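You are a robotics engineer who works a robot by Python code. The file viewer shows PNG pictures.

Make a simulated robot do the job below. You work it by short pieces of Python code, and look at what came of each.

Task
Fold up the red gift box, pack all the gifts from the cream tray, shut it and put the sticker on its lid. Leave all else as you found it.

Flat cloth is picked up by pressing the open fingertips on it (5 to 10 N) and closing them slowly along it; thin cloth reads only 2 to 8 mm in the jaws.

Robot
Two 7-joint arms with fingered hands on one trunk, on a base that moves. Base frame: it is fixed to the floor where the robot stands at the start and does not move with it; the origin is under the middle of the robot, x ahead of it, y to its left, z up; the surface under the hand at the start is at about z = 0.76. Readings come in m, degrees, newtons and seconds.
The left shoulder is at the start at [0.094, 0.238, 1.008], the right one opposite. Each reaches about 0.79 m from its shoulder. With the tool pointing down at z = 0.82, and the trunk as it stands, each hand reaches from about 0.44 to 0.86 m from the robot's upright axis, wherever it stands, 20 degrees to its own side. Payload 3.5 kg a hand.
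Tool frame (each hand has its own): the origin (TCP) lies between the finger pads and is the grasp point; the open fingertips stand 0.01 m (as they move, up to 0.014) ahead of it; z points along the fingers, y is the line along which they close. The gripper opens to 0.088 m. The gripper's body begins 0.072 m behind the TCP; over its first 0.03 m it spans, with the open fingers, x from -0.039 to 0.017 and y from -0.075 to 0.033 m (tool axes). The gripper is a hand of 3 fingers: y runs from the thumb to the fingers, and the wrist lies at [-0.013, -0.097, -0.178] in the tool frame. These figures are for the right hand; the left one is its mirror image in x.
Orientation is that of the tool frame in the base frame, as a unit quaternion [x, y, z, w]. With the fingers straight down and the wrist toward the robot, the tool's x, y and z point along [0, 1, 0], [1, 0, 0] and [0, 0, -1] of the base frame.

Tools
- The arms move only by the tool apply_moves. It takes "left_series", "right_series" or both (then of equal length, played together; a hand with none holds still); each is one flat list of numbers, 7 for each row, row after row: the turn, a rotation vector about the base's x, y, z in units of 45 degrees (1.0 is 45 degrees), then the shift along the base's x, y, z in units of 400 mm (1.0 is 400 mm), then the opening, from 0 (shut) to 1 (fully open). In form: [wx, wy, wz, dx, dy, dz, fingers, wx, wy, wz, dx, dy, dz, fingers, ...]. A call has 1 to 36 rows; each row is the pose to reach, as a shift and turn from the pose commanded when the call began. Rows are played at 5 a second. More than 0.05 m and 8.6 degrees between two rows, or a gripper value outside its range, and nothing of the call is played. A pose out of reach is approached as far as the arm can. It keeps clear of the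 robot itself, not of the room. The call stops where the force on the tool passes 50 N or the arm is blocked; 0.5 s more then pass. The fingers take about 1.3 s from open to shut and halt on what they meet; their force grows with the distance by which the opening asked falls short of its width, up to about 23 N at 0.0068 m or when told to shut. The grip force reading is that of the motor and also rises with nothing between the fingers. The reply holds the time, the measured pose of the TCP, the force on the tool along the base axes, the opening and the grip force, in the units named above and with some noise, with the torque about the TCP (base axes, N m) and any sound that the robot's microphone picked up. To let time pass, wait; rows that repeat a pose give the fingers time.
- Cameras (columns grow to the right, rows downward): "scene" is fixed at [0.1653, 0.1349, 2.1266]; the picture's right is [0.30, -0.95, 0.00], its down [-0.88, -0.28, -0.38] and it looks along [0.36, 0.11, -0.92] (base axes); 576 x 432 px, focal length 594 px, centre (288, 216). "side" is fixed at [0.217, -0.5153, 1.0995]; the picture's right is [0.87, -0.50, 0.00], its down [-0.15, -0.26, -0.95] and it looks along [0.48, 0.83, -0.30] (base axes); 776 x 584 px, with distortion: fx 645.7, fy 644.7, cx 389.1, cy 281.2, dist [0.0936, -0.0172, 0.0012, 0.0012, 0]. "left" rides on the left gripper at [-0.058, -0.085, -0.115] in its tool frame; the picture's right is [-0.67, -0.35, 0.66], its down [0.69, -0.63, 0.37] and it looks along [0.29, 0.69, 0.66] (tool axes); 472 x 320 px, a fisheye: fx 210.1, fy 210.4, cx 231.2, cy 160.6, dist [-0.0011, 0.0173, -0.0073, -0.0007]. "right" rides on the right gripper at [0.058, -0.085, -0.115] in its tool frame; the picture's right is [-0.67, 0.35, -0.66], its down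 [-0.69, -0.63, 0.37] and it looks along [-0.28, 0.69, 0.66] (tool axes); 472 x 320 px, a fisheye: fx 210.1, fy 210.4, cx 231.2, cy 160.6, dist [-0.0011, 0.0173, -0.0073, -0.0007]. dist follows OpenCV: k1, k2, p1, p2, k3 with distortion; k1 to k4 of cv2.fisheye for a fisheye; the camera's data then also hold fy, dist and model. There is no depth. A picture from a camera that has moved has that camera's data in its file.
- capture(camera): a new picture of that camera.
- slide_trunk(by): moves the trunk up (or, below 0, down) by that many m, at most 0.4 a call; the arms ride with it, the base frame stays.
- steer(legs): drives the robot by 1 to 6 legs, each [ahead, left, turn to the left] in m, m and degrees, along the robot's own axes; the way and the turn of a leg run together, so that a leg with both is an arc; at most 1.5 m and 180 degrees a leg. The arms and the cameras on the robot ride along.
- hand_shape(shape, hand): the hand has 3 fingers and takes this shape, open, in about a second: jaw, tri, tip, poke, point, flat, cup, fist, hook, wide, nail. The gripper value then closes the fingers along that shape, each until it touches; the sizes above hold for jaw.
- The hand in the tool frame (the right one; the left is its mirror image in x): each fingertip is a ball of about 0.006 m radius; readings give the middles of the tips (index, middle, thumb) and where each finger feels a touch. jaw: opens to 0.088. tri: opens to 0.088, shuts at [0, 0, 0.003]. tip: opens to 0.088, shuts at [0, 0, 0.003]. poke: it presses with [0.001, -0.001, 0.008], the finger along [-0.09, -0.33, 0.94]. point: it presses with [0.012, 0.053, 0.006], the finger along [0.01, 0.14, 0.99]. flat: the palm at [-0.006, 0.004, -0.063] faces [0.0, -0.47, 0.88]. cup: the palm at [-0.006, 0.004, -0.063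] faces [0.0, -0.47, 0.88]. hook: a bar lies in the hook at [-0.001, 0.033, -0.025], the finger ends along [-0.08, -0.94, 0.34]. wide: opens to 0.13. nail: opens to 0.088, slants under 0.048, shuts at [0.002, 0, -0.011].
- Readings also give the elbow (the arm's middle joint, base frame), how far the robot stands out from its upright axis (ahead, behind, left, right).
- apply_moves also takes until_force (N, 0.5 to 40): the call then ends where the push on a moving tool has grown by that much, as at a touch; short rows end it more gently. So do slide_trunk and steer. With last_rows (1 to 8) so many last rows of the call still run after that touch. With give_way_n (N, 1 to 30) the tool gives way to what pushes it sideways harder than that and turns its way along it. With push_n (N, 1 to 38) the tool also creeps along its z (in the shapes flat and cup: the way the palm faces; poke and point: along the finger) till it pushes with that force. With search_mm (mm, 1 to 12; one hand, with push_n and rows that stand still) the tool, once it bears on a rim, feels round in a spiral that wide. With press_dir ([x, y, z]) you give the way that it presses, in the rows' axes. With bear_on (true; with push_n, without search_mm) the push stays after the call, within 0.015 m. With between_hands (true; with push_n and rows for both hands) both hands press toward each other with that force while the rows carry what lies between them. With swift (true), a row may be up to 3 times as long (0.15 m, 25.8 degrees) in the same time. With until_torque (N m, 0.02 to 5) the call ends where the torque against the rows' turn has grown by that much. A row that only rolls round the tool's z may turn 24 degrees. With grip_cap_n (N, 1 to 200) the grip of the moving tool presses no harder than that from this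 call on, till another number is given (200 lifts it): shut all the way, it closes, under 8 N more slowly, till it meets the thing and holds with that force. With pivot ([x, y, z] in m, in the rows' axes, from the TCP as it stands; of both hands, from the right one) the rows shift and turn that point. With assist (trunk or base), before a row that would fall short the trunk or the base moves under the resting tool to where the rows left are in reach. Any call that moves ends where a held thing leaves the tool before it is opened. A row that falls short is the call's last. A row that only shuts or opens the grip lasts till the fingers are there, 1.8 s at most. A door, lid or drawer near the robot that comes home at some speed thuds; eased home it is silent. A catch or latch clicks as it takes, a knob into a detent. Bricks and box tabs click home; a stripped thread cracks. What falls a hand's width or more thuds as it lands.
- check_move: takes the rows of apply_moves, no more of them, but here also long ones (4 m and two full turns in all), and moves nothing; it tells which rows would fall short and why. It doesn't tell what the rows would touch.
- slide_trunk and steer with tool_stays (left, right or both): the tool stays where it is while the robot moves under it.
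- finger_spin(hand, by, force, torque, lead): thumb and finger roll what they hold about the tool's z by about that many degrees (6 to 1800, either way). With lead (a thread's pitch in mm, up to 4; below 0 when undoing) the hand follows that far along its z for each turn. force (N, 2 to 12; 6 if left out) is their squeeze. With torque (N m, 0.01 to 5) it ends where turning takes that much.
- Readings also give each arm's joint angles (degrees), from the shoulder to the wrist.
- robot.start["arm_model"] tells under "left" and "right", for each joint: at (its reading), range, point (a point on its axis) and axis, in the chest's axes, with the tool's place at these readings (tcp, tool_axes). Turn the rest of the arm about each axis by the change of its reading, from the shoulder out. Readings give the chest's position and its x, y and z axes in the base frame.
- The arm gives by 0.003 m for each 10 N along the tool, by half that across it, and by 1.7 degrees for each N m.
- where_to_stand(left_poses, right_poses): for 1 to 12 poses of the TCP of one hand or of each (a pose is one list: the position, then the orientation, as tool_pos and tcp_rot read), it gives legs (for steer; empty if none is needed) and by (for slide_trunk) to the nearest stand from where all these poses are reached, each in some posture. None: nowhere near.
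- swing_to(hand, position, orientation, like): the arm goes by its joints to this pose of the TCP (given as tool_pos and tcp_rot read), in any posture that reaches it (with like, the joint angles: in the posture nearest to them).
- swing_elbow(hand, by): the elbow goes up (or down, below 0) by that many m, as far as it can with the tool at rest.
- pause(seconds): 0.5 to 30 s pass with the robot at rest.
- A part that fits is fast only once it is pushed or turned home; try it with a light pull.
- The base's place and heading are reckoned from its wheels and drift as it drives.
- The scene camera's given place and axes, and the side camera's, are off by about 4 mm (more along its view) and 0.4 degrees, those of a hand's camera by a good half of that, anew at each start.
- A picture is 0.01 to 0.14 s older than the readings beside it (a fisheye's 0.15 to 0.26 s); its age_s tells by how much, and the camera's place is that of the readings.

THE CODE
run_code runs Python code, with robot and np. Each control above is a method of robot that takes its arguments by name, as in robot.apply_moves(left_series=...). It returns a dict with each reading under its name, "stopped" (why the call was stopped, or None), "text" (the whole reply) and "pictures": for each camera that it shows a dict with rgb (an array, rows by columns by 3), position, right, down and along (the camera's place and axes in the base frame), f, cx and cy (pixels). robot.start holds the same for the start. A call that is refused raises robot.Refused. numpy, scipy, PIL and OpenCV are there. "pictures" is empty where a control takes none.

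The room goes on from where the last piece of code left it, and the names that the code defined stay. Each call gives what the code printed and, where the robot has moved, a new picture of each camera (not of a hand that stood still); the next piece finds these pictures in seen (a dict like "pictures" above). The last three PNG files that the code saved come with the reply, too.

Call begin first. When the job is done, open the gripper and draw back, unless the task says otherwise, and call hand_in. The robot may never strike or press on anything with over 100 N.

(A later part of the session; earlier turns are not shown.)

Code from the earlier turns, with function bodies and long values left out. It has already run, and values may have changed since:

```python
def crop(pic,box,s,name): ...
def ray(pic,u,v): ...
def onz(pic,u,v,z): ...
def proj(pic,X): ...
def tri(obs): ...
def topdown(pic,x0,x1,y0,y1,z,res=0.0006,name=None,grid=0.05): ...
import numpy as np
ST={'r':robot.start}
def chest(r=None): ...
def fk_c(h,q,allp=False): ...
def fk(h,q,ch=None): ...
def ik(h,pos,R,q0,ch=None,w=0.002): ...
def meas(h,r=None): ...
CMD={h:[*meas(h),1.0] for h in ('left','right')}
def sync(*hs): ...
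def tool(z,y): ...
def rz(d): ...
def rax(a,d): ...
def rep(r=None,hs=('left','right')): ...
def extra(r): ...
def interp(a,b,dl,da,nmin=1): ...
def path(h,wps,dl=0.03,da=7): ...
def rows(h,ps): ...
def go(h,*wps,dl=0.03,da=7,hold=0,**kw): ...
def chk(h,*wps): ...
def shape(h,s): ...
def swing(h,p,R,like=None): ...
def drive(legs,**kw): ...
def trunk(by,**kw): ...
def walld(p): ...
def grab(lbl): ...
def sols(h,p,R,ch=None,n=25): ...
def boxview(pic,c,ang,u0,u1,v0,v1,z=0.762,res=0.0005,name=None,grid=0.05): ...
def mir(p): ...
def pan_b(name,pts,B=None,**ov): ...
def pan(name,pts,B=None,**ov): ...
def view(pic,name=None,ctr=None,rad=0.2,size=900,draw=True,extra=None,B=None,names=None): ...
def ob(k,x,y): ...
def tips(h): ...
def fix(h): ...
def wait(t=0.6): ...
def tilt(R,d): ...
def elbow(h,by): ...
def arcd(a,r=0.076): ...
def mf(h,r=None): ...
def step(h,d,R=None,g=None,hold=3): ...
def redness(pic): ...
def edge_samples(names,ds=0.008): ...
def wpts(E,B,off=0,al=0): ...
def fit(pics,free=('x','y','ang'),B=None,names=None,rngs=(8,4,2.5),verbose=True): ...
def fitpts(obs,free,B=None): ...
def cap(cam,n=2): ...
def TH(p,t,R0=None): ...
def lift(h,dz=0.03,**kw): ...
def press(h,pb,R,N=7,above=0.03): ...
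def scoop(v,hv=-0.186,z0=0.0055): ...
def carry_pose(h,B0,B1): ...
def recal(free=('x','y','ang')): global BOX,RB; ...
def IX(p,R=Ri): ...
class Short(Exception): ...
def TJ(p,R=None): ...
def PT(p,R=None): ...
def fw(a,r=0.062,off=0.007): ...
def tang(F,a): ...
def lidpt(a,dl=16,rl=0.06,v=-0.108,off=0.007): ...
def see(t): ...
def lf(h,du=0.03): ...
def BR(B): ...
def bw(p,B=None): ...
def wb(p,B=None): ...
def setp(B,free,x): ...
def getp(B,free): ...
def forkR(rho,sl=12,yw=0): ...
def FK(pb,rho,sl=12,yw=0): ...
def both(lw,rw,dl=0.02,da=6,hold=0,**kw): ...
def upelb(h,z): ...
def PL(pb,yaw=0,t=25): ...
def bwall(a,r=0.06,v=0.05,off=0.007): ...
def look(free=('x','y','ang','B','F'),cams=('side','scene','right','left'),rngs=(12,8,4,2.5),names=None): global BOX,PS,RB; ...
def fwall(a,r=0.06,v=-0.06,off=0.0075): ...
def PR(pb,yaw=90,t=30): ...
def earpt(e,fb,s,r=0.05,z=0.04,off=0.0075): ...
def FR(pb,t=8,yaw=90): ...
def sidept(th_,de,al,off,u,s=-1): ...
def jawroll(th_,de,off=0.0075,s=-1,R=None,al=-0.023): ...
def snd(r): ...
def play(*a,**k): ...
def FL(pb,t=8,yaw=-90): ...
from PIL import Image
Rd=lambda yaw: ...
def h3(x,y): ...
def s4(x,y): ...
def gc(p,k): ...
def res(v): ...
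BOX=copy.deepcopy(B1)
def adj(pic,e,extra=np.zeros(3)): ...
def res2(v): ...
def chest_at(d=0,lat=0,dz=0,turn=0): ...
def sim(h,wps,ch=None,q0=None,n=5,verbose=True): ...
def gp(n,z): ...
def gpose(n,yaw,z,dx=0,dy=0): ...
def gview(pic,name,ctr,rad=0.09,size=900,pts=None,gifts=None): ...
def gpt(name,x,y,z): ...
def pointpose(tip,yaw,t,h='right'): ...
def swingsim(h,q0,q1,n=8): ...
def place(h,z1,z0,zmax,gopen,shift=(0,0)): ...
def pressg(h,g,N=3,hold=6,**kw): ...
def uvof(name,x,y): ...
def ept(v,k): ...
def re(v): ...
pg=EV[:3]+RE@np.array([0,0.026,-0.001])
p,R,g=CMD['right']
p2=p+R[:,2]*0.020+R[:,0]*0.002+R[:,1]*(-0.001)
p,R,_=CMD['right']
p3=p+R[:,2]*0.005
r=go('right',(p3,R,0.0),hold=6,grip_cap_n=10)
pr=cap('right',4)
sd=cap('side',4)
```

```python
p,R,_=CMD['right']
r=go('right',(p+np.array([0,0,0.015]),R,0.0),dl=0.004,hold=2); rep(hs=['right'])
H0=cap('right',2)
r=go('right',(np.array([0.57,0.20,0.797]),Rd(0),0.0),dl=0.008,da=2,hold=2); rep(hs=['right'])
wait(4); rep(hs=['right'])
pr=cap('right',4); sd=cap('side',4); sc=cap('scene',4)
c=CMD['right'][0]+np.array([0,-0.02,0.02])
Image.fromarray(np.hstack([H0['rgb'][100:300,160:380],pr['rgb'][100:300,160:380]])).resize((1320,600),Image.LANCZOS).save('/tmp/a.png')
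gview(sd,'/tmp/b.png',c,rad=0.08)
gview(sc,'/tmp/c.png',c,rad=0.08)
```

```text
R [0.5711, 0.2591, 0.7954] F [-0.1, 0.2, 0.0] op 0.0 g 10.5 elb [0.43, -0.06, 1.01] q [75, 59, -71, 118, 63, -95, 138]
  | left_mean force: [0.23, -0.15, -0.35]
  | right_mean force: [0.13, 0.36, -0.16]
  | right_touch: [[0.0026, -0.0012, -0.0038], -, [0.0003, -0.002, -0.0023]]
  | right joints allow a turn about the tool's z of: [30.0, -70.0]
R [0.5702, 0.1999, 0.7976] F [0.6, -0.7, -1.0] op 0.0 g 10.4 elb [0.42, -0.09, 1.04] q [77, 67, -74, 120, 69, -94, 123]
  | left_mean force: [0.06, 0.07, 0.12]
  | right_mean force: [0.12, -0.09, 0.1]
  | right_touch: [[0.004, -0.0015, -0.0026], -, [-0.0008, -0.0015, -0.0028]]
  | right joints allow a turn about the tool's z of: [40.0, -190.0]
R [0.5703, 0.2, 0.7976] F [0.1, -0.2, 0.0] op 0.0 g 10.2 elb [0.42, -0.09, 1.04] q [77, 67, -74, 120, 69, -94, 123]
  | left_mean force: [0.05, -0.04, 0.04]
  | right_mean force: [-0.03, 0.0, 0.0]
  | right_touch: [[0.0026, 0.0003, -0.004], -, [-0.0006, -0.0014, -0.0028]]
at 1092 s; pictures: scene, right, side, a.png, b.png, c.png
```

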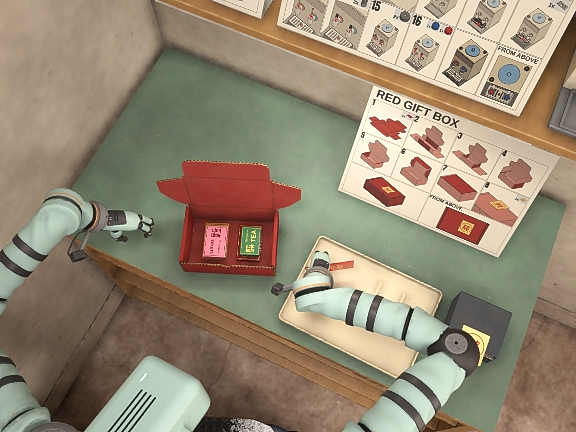

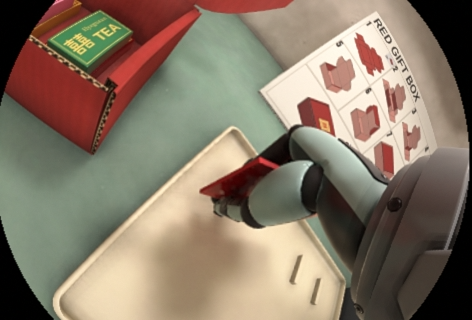

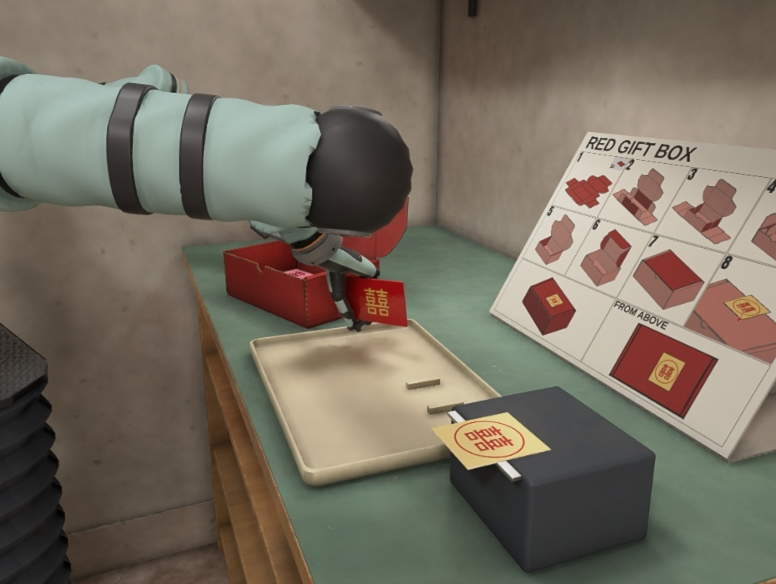

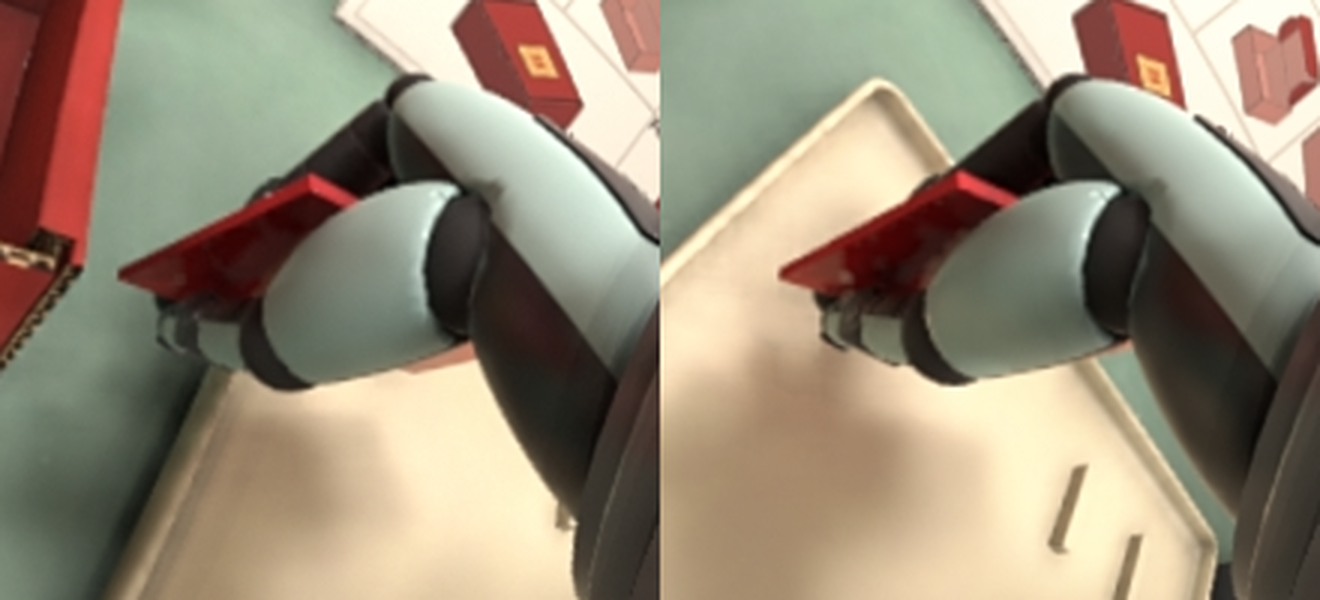

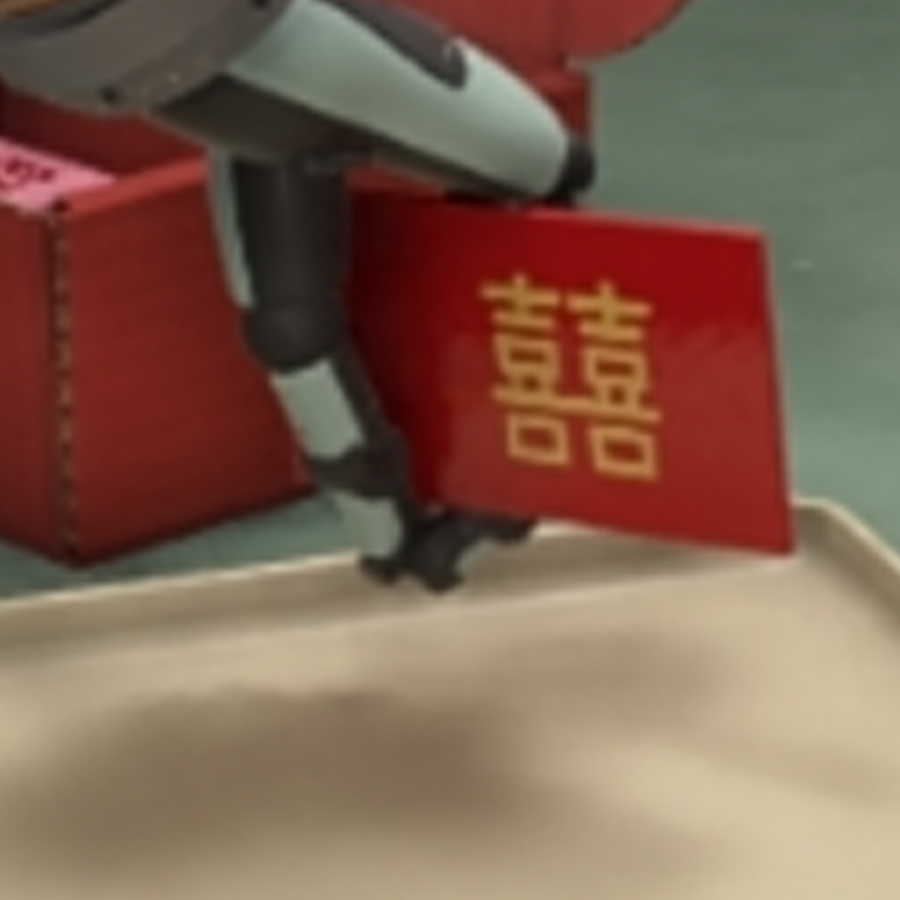

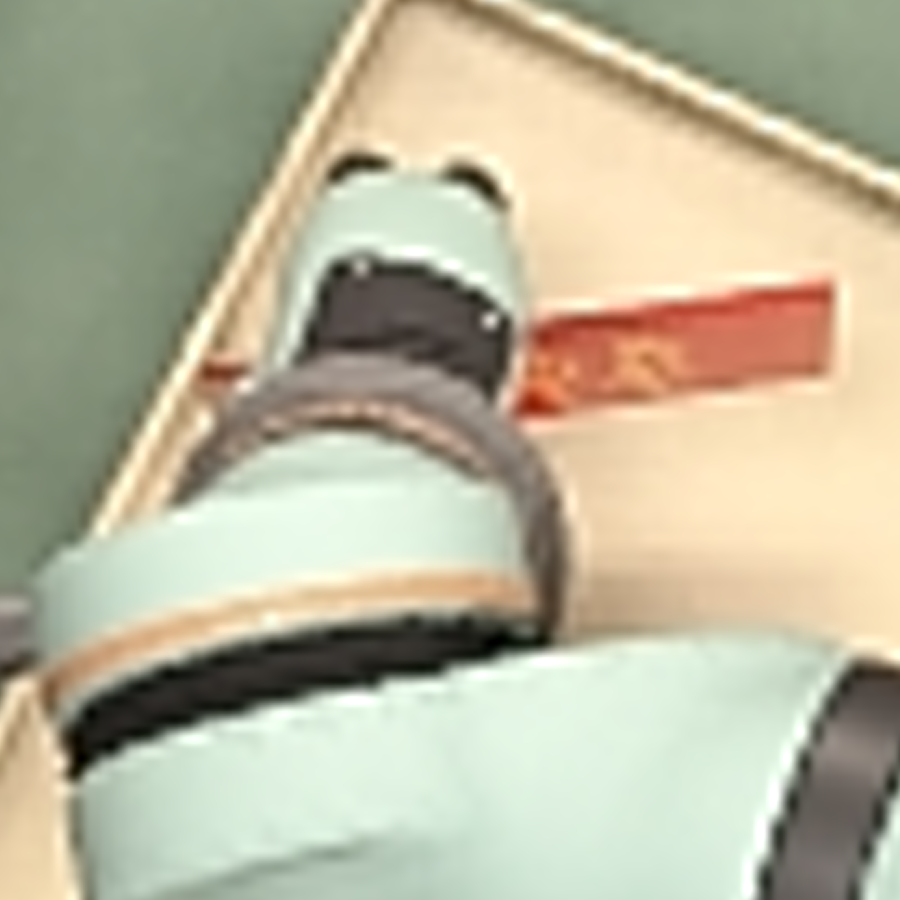

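```python
Rp=tilt(Rd(2),8); print(Rp[:,2])
w=[(np.array([0.565,0.215,0.86]),Rd(2),0.0),(bw([-0.025,0.025,0.10]),Rp,0.0)]
print(chk('right',*w,(bw([-0.025,0.025,0.04]),Rp,0.0)))
r=go('right',*w,dl=0.016,da=3,hold=0); rep(hs=['right'])
if not r['stopped']:
    r=go('right',(bw([-0.025,0.025,0.055]),Rp,0.0),dl=0.01,until_force=2); rep(hs=['right'])
```

```text
[-0.1391 -0.0049 -0.9903]
every row is in reach
right fingertips at the last pose, as now bent (base frame): [[0.555, 0.436, 0.798], [0.555, 0.422, 0.798], [0.551, 0.431, 0.799]]
R [0.5541, 0.4313, 0.8596] F [-0.3, 0.1, -0.5] op 0.0 g 10.0 elb [0.46, 0.13, 1.06] q [99, 28, -74, 84, 93, -108, 124]
  | right_touch: [[0.0036, 0.0021, -0.0085], [-0.0114, 0.0082, -0.0093], -]
  | right joints allow a turn about the tool's z of: [60.0, -130.0]
R [0.5557, 0.4323, 0.815] F [0.3, -0.1, 0.8] op 0.0 g 10.1 elb [0.46, 0.13, 1.03] q [95, 26, -76, 82, 87, -103, 123]
  | right_touch: [[0.005, 0.0022, -0.0023], [-0.0114, 0.0086, -0.01], [0.0006, -0.0003, -0.0043]]
  | right joints allow a turn about the tool's z of: [60.0, -130.0]
at 1099 s; pictures: scene, right, side
```

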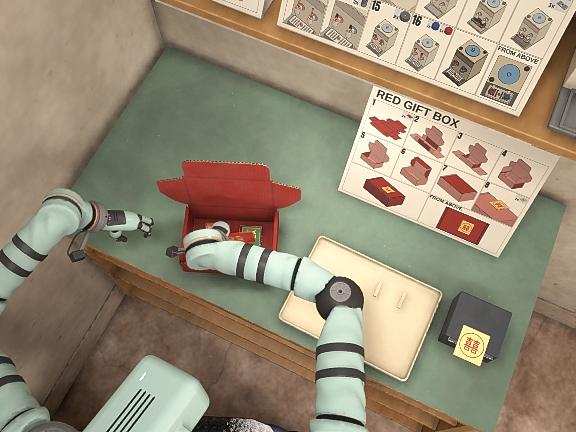

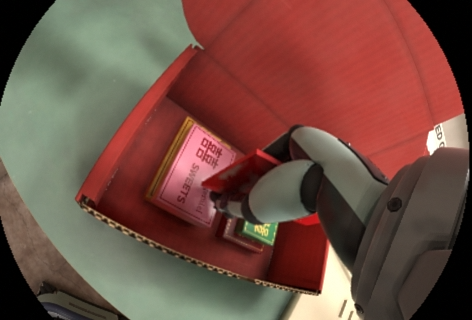

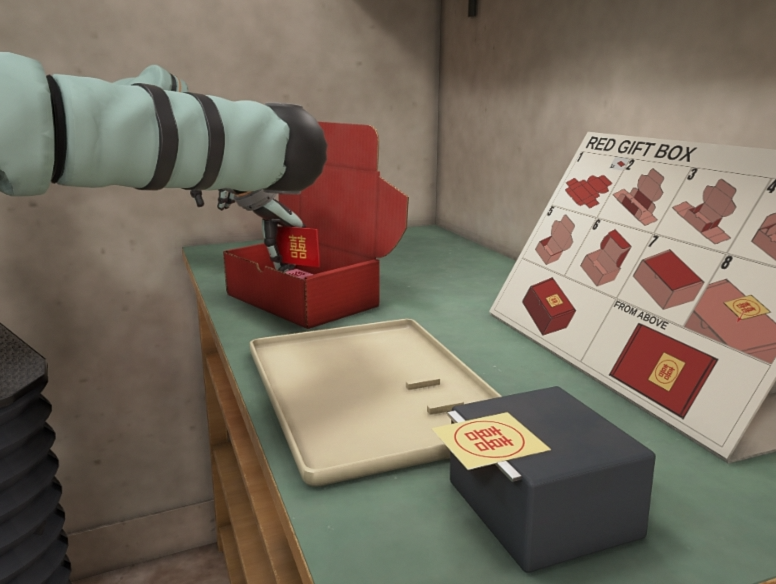

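```python
r=go('right',(bw([-0.025,0.025,0.034]),Rp,0.0),dl=0.002,until_force=1.5); rep(hs=['right']); print(wb(meas('right')[0]))
sync('right'); p,R,_=CMD['right']; p=p+np.array([0,0,0.002]); CMD['right'][2]=0.0
ub=rz(BOX['ang'])@np.array([1,0,0.])
for g,du in ((0.12,0),(0.3,0.0),(0.55,0.004)):
    r=go('right',(p+ub*du,R,g),hold=3); rep(hs=['right'])
```

```text
STOPPED: stopped in row 9 (right hand): the force on the tool changed by as much as was asked; the commanded pose now lies on the row's line, as far along as the tool got
R [0.5569, 0.4321, 0.8037] F [-0.7, -0.1, 0.5] op 0.0 g 9.9 elb [0.45, 0.13, 1.03] q [94, 26, -76, 82, 85, -102, 123]
  | right_touch: [[0.0035, 0.0023, -0.0088], [-0.0096, 0.0069, -0.01], [-0.001, 0.0001, -0.0008]]
  | right joints allow a turn about the tool's z of: [60.0, -130.0]
  | stopped in row 9 (right hand): the force on the tool changed by as much as was asked; the commanded pose now lies on the row's line, as far along as the tool got
[-0.0225  0.024   0.0427]
R [0.5545, 0.4319, 0.8044] F [0.8, -1.0, 0.3] op 0.0097 g 0.0 elb [0.45, 0.13, 1.03] q [94, 26, -76, 82, 85, -102, 123]
  | left_mean force: [-0.27, 0.02, 0.24]
  | right_mean force: [0.06, -0.39, 0.28]
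  | right_touch: [[0.0075, 0.0138, 0.0096], -, -]
  | right joints allow a turn about the tool's z of: [60.0, -130.0]
R [0.555, 0.4337, 0.806] F [0.5, 0.8, 4.2] op 0.025 g 0.0 elb [0.45, 0.13, 1.03] q [94, 26, -76, 82, 85, -102, 123]
  | left_mean force: [-0.01, 0.05, -0.03]
  | right_mean force: [-0.3, 0.1, 2.52]
  | right_touch: [[0.0086, 0.0212, 0.0107], -, -]
  | right joints allow a turn about the tool's z of: [60.0, -130.0]
R [0.5583, 0.433, 0.8066] F [-2.5, 0.1, 7.5] op 0.051 g 0.0 elb [0.45, 0.13, 1.03] q [94, 26, -76, 81, 84, -102, 122]
  | left_mean force: [-0.13, 0.04, 0.15]
  | right_mean force: [-2.25, -0.34, 6.33]
  | right_touch: [[0.0085, 0.0369, 0.0094], -, -]
  | right joints allow a turn about the tool's z of: [60.0, -120.0]
at 1106 s; pictures: scene, right, side
```

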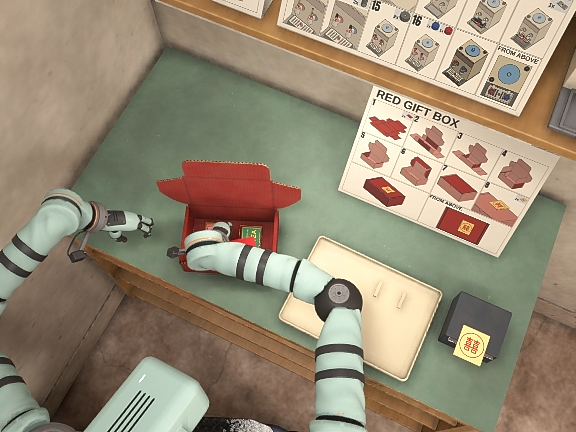

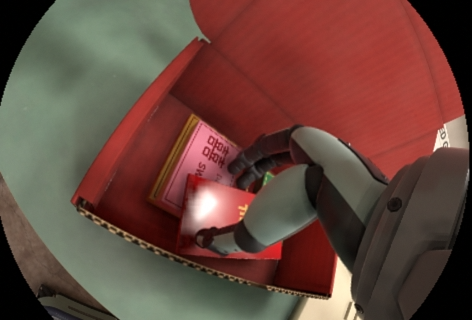

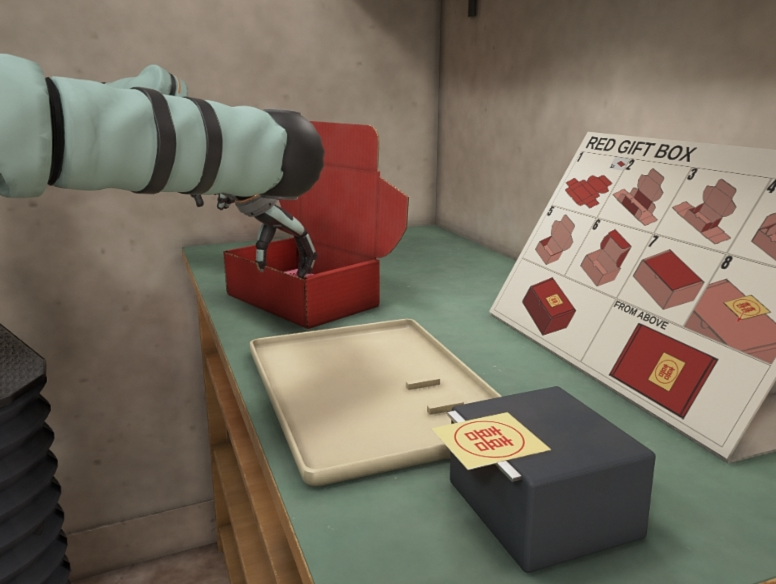

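```python
p,R,g=CMD['right']
go('right',(p+np.array([0,0,0.03]),R,g),dl=0.008)
go('right',(p+np.array([0,0,0.075]),R,g),(bw([0.0,-0.12,0.13]),Rd(40),0.8),dl=0.025,hold=2); rep(hs=['right'])
look(('x','y','ang'))
gview(PS['right'],'/tmp/a.png',bw([0,0,0.03]),rad=0.12)
boxview(PS['scene'],BOX['c'],BOX['ang'],-0.1,0.1,-0.14,0.14,z=0.792,res=0.0003,name='/tmp/b.png',grid=0.025)
boxview(PS['right'],BOX['c'],BOX['ang'],-0.1,0.1,-0.14,0.14,z=0.792,res=0.0003,name='/tmp/c.png',grid=0.025)
```

```text
R [0.611, 0.2985, 0.8923] F [0.1, 0.3, -1.0] op 0.0719 g 0.1 elb [0.45, -0.04, 1.04] q [82, 58, -57, 103, 85, -79, 62]
  | left_mean force: [0.23, 0.0, 0.11]
  | right_mean force: [-0.06, 0.07, 0.36]
  | right joints allow a turn about the tool's z of: [120.0, -120.0]
fit {'x': 584.1, 'y': 414.8, 'ang': 14.4} n [191, 251, 138, 162] med 0.38
at 1110 s; pictures: scene, right, side, a.png, b.png, c.png
```

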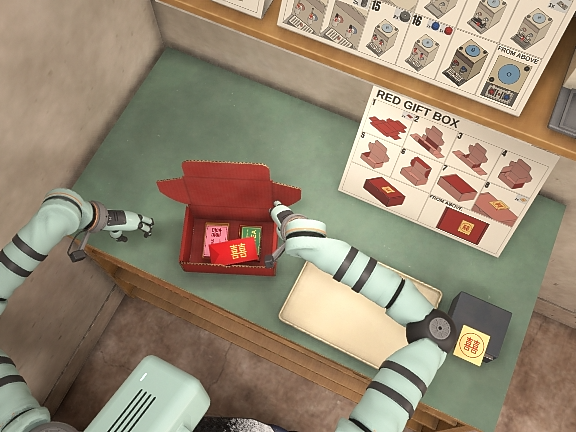

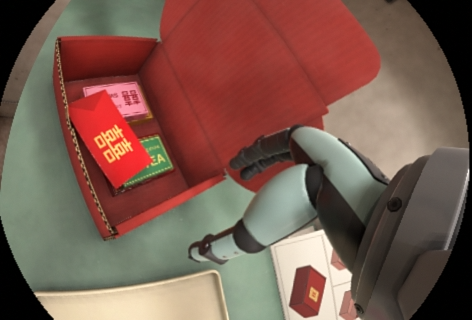

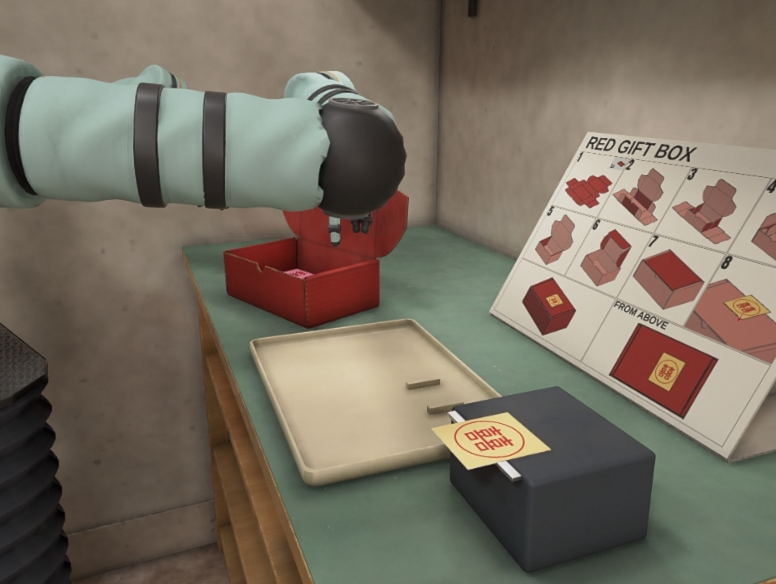

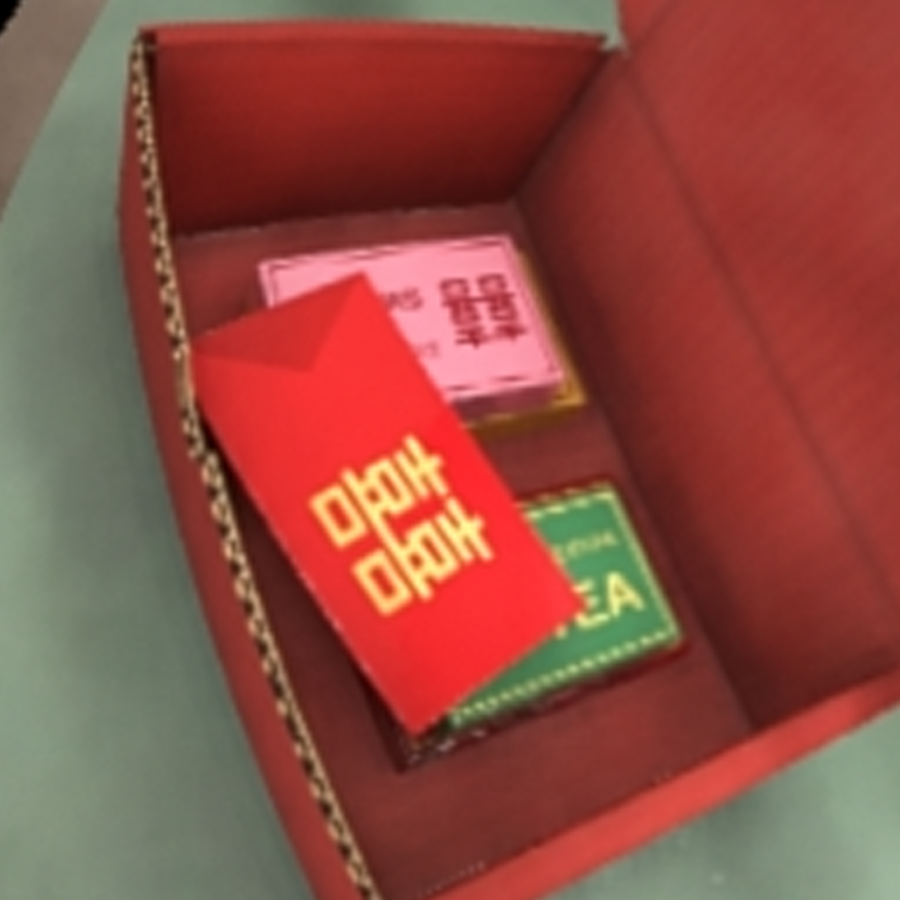

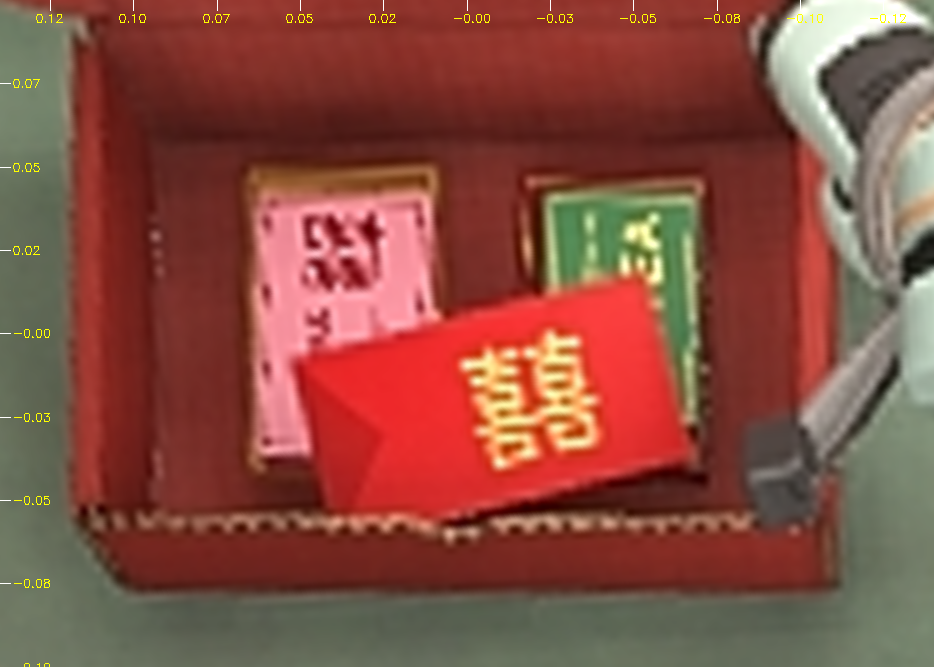

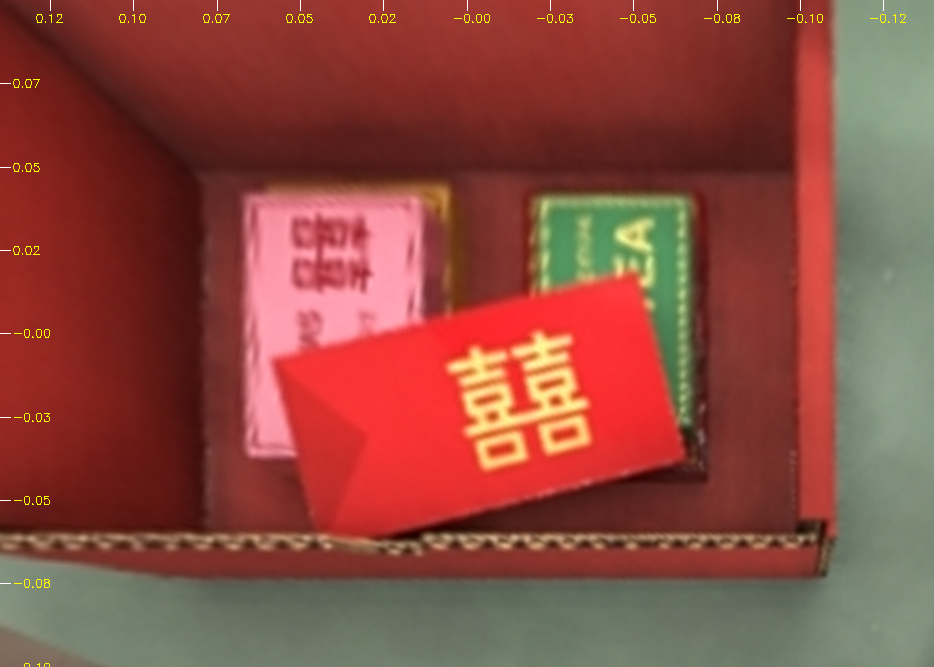

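```python
Rq=Rd(BOX['ang']+85)
go('right',(bw([-0.03,-0.06,0.125]),Rq,0.5),dl=0.03)
shape('right','point'); sync('right'); wait(0.6); ft=np.array(ST['r']['right_fingertips']); print(ft); TI=ft[0]; gq=CMD['right'][2]
Rq=tilt(Rq,-4)
P=lambda u,v,z: bw([u,v,z])-Rq@TI
go('right',(P(-0.026,0.02,0.09),Rq,gq),(P(-0.026,0.02,0.055),Rq,gq),dl=0.015,hold=1); fix('right'); rep(hs=['right']); print([wb(t) for t in tips('right')])
p=CMD['right'][0]
r=go('right',(p-np.array([0,0,0.024]),Rq,gq),dl=0.002,until_force=1.5); rep(hs=['right']); print([wb(t) for t in tips('right')])
```

```text
[[ 0.0118  0.0515  0.0003]
 [-0.0077 -0.0064 -0.048 ]
 [ 0.0151  0.0253 -0.0219]]
R [0.5728, 0.3791, 0.8151] F [-0.2, 0.0, -0.4] op 0.0 g 0.0 elb [0.44, 0.03, 0.96] q [74, 38, -49, 78, 114, -76, -20]
  | right joints allow a turn about the tool's z of: [140.0, -60.0]
[array([-0.0274,  0.0205,  0.0574]), array([-0.0131, -0.0421,  0.1015]), array([-0.033 , -0.0069,  0.0777])]
STOPPED: stopped in row 12 (right hand): the force on the tool changed by as much as was asked; the commanded pose now lies on the row's line, as far along as the tool got
R [0.5732, 0.3792, 0.7976] F [0.4, 0.0, 0.8] op 0.0 g 0.1 elb [0.44, 0.03, 0.96] q [73, 37, -50, 77, 113, -75, -22]
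  | right_touch: [[0.0119, 0.0525, 0.0052], -, -]
  | right joints allow a turn about the tool's z of: [130.0, -60.0]
  | stopped in row 12 (right hand): the force on the tool changed by as much as was asked; the commanded pose now lies on the row's line, as far along as the tool got
[array([-0.0264,  0.0215,  0.0404]), array([-0.0127, -0.0422,  0.084 ]), array([-0.0326, -0.0069,  0.0602])]
at 1120 s; pictures: scene, right, side
```

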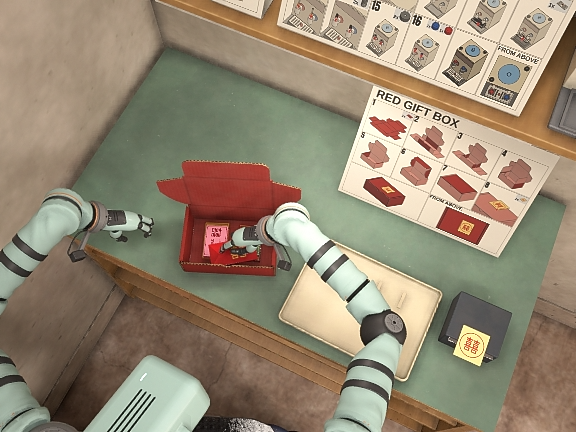

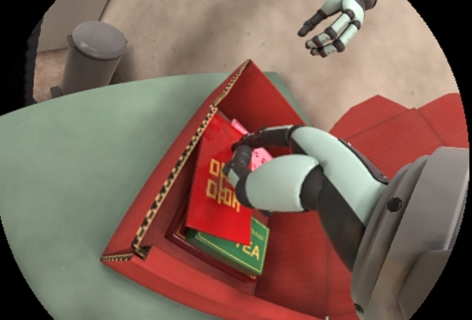

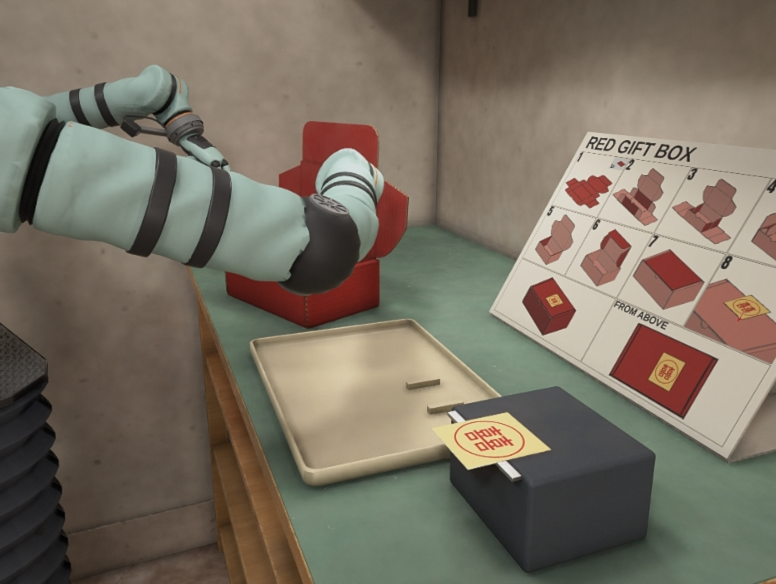

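```python
sync('right'); p,R,_=CMD['right']; CMD['right'][2]=gq
r=go('right',(p+ub*0.032,R,gq),dl=0.003,hold=1,push_n=1.5,press_dir=[0,0,-1]); rep(hs=['right']); print([wb(t) for t in tips('right')])
sync('right'); p,R,_=CMD['right']; CMD['right'][2]=gq
go('right',(p+np.array([0,0,0.02]),R,gq),dl=0.01)
go('right',(p+np.array([0,0,0.08])-ub*0.01,R,gq),(bw([0.0,-0.14,0.13]),Rd(50),gq),dl=0.03,hold=2)
look(('x','y','ang'))
boxview(PS['right'],BOX['c'],BOX['ang'],-0.1,0.1,-0.14,0.14,z=0.794,res=0.0003,name='/tmp/c.png',grid=0.025)
```

```text
R [0.6037, 0.3865, 0.7978] F [-0.3, -0.2, 2.5] op 0.0806 g 0.1 elb [0.45, 0.06, 0.96] q [76, 33, -48, 65, 116, -78, -28]
  | right_touch: [[0.0119, 0.0503, 0.0047], -, -]
  | right joints allow a turn about the tool's z of: [150.0, -30.0]
[array([0.0047, 0.0201, 0.0406]), array([ 0.0188, -0.0427,  0.0842]), array([-0.0012, -0.0075,  0.0605])]
fit {'x': 584.3, 'y': 414.5, 'ang': 14.3} n [193, 273, 151, 165] med 0.4
at 1126 s; pictures: scene, right, side, c.png
```

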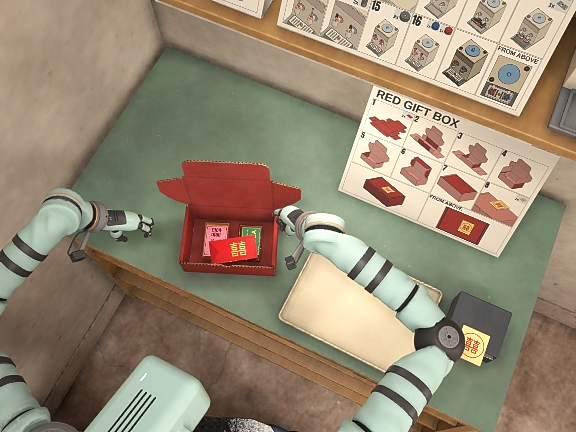

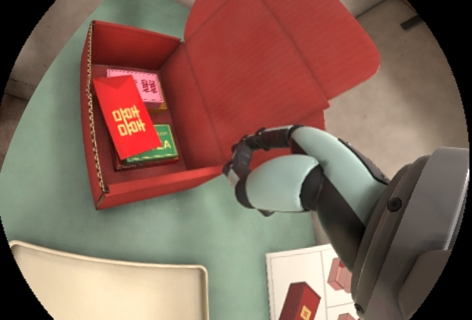

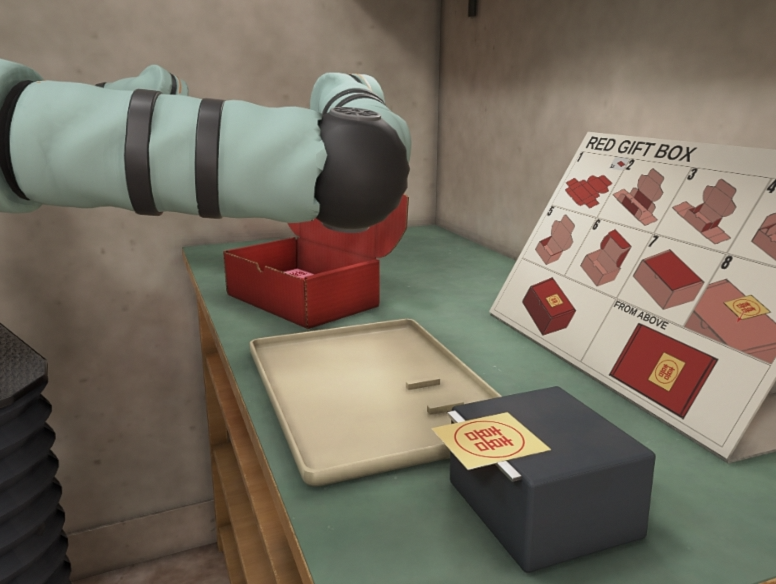

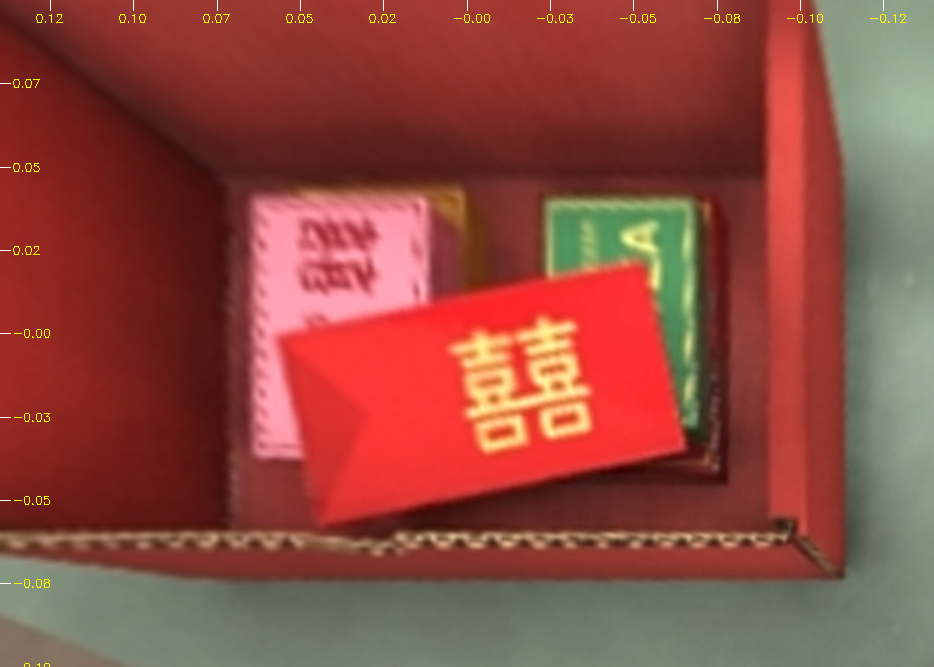

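```python
go('right',(bw([-0.03,-0.10,0.13]),Rd(30),gq),dl=0.03)
shape('right','jaw'); sync('right')
Rp=Rd(BOX['ang'])
go('right',(bw([-0.009,-0.003,0.12]),Rp,0.95),(bw([-0.009,-0.003,0.092]),Rp,0.95),dl=0.025,hold=3); fix('right'); rep(hs=['right']); print([wb(t) for t in tips('right')])
p=CMD['right'][0]
r=go('right',(p-np.array([0,0,0.04]),Rp,0.95),dl=0.004,until_force=1.5); rep(hs=['right']); print([wb(t) for t in tips('right')])
pr=cap('right',3); tp=tips('right')
gview(pr,'/tmp/a.png',bw([-0.02,0,0.04]),rad=0.07,pts=list(tp)+list(tp-np.array([0,0,0.016])))
```

```text
R [0.5778, 0.4085, 0.8536] F [0.3, 0.3, -0.7] op 0.0834 g 0.0 elb [0.46, 0.08, 1.03] q [91, 34, -69, 93, 77, -101, 110]
  | right joints allow a turn about the tool's z of: [80.0, -130.0]
[array([0.0391, 0.0006, 0.09  ]), array([ 0.04  , -0.0134,  0.09  ]), array([-0.056 , -0.0044,  0.091 ])]
R [0.5764, 0.4062, 0.8142] F [0.1, -0.8, 0.7] op 0.0834 g 0.0 elb [0.46, 0.08, 1.01] q [88, 33, -72, 92, 72, -96, 110]
  | right joints allow a turn about the tool's z of: [80.0, -130.0]
[array([ 0.0372, -0.0013,  0.0505]), array([ 0.0381, -0.0153,  0.0505]), array([-0.0579, -0.0063,  0.0517])]
at 1134 s; pictures: scene, right, side, a.png
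```

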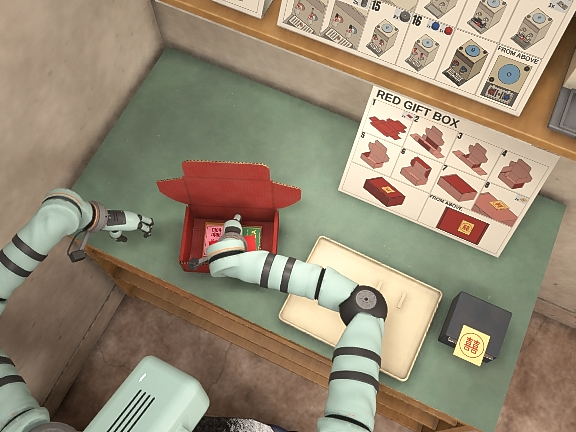

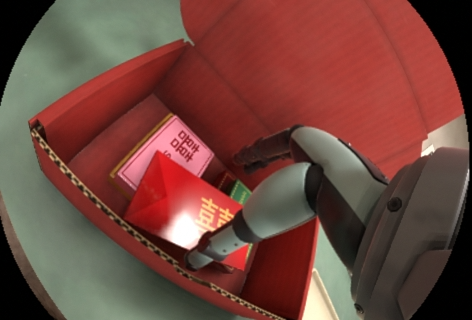

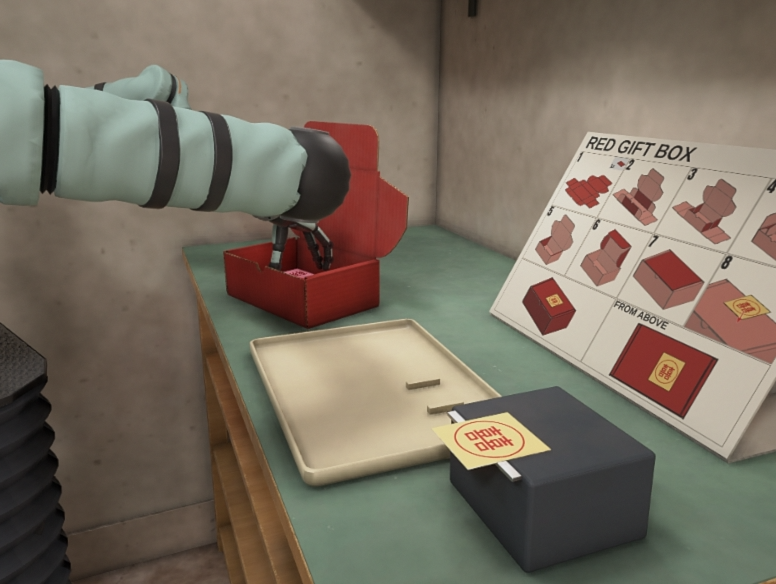

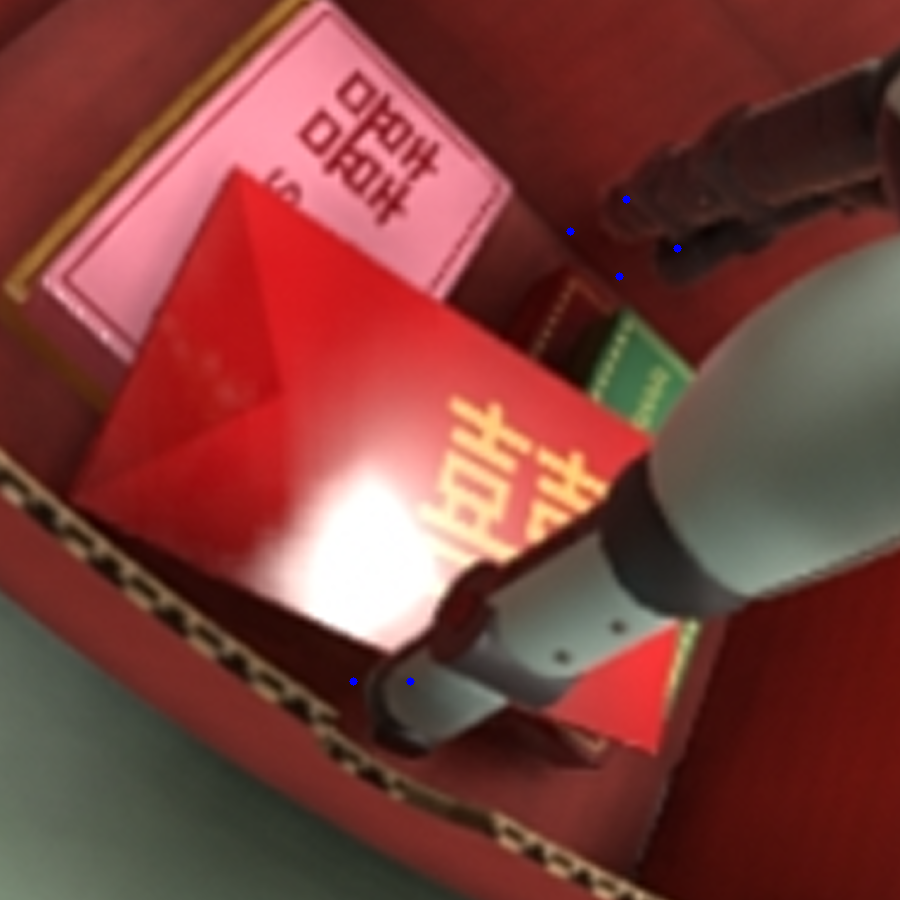

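```python
vb=rz(BOX['ang'])@np.array([0,1,0.])
p=CMD['right'][0]+vb*0.005+ub*0.001
r=go('right',(p-np.array([0,0,0.0175]),Rp,0.95),dl=0.003,until_force=1.5); rep(hs=['right']); print([wb(t) for t in tips('right')])
if not r['stopped']:
    p=CMD['right'][0]
    r=go('right',(p+ub*0.008,Rp,0.88),dl=0.002,until_force=2)
    r=go('right',(p+ub*0.018,Rp,0.80),dl=0.002,until_force=2,hold=1); rep(hs=['right']); print([wb(t) for t in tips('right')])
pr=cap('right',3); tp=tips('right')
gview(pr,'/tmp/a.png',bw([-0.0,0,0.04]),rad=0.07)
```

```text
R [0.5753, 0.4119, 0.7959] F [-0.3, 0.6, 0.9] op 0.0834 g 0.1 elb [0.46, 0.09, 1.0] q [86, 31, -73, 90, 69, -94, 110]
  | right joints allow a turn about the tool's z of: [60.0, -120.0]
[array([0.0375, 0.0045, 0.0322]), array([ 0.0384, -0.0095,  0.0322]), array([-0.0576, -0.0005,  0.0334])]
R [0.593, 0.4163, 0.7972] F [0.2, 0.0, -0.3] op 0.067 g 0.0 elb [0.46, 0.09, 1.0] q [87, 30, -72, 85, 68, -91, 105]
  | right joints allow a turn about the tool's z of: [80.0, -110.0]
[array([0.0494, 0.005 , 0.033 ]), array([ 0.049 , -0.01  ,  0.0327]), array([-0.0313, -0.0009,  0.0338])]
at 1139 s; pictures: scene, right, side, a.png
```

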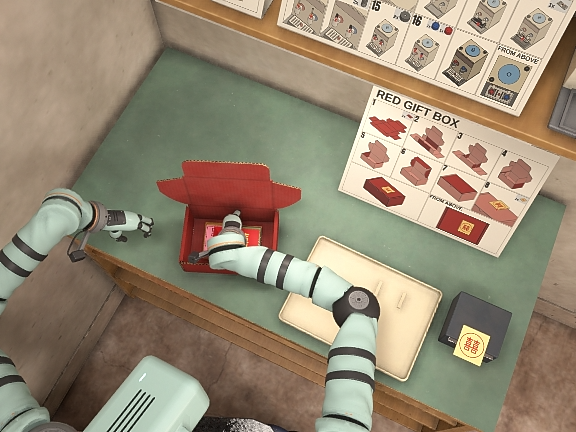

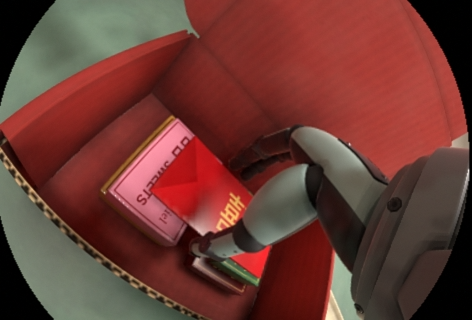

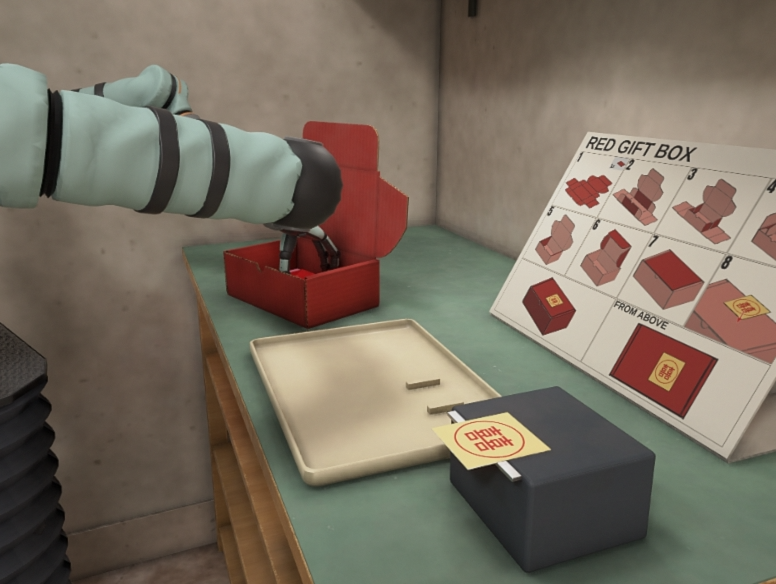

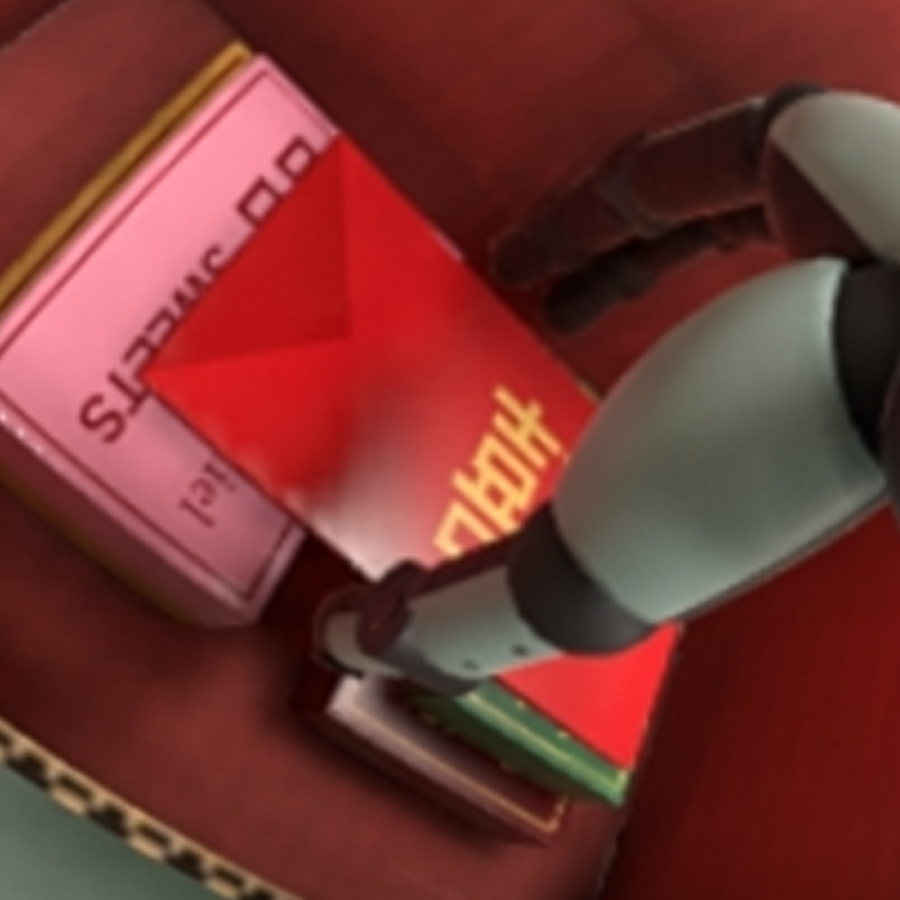

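```python
p=CMD['right'][0]
go('right',(p-ub*0.003,Rp,0.92),hold=2)
r=go('right',(p-ub*0.003+np.array([0,0,0.02]),Rp,0.92),dl=0.004)
go('right',(p-ub*0.01+np.array([0,0,0.085]),Rp,0.92),(bw([0.0,-0.11,0.135]),Rd(40),0.8),dl=0.025,hold=2)
look(('x','y','ang','B','F'))
boxview(PS['right'],BOX['c'],BOX['ang'],-0.1,0.1,-0.14,0.14,z=0.794,res=0.0003,name='/tmp/c.png',grid=0.025)
view(PS['side'],'/tmp/a.png',ctr=bw([0.03,0,0.13]),rad=0.2)
view(PS['right'],'/tmp/b.png',ctr=bw([0.05,0,0.12]),rad=0.2)
```

```text
fit {'x': 584.5, 'y': 415.1, 'ang': 14.4, 'B': 86.1, 'F': 88.0} n [190, 238, 153, 161] med 0.39
at 1144 s; pictures: scene, right, side, c.png, a.png, b.png
```

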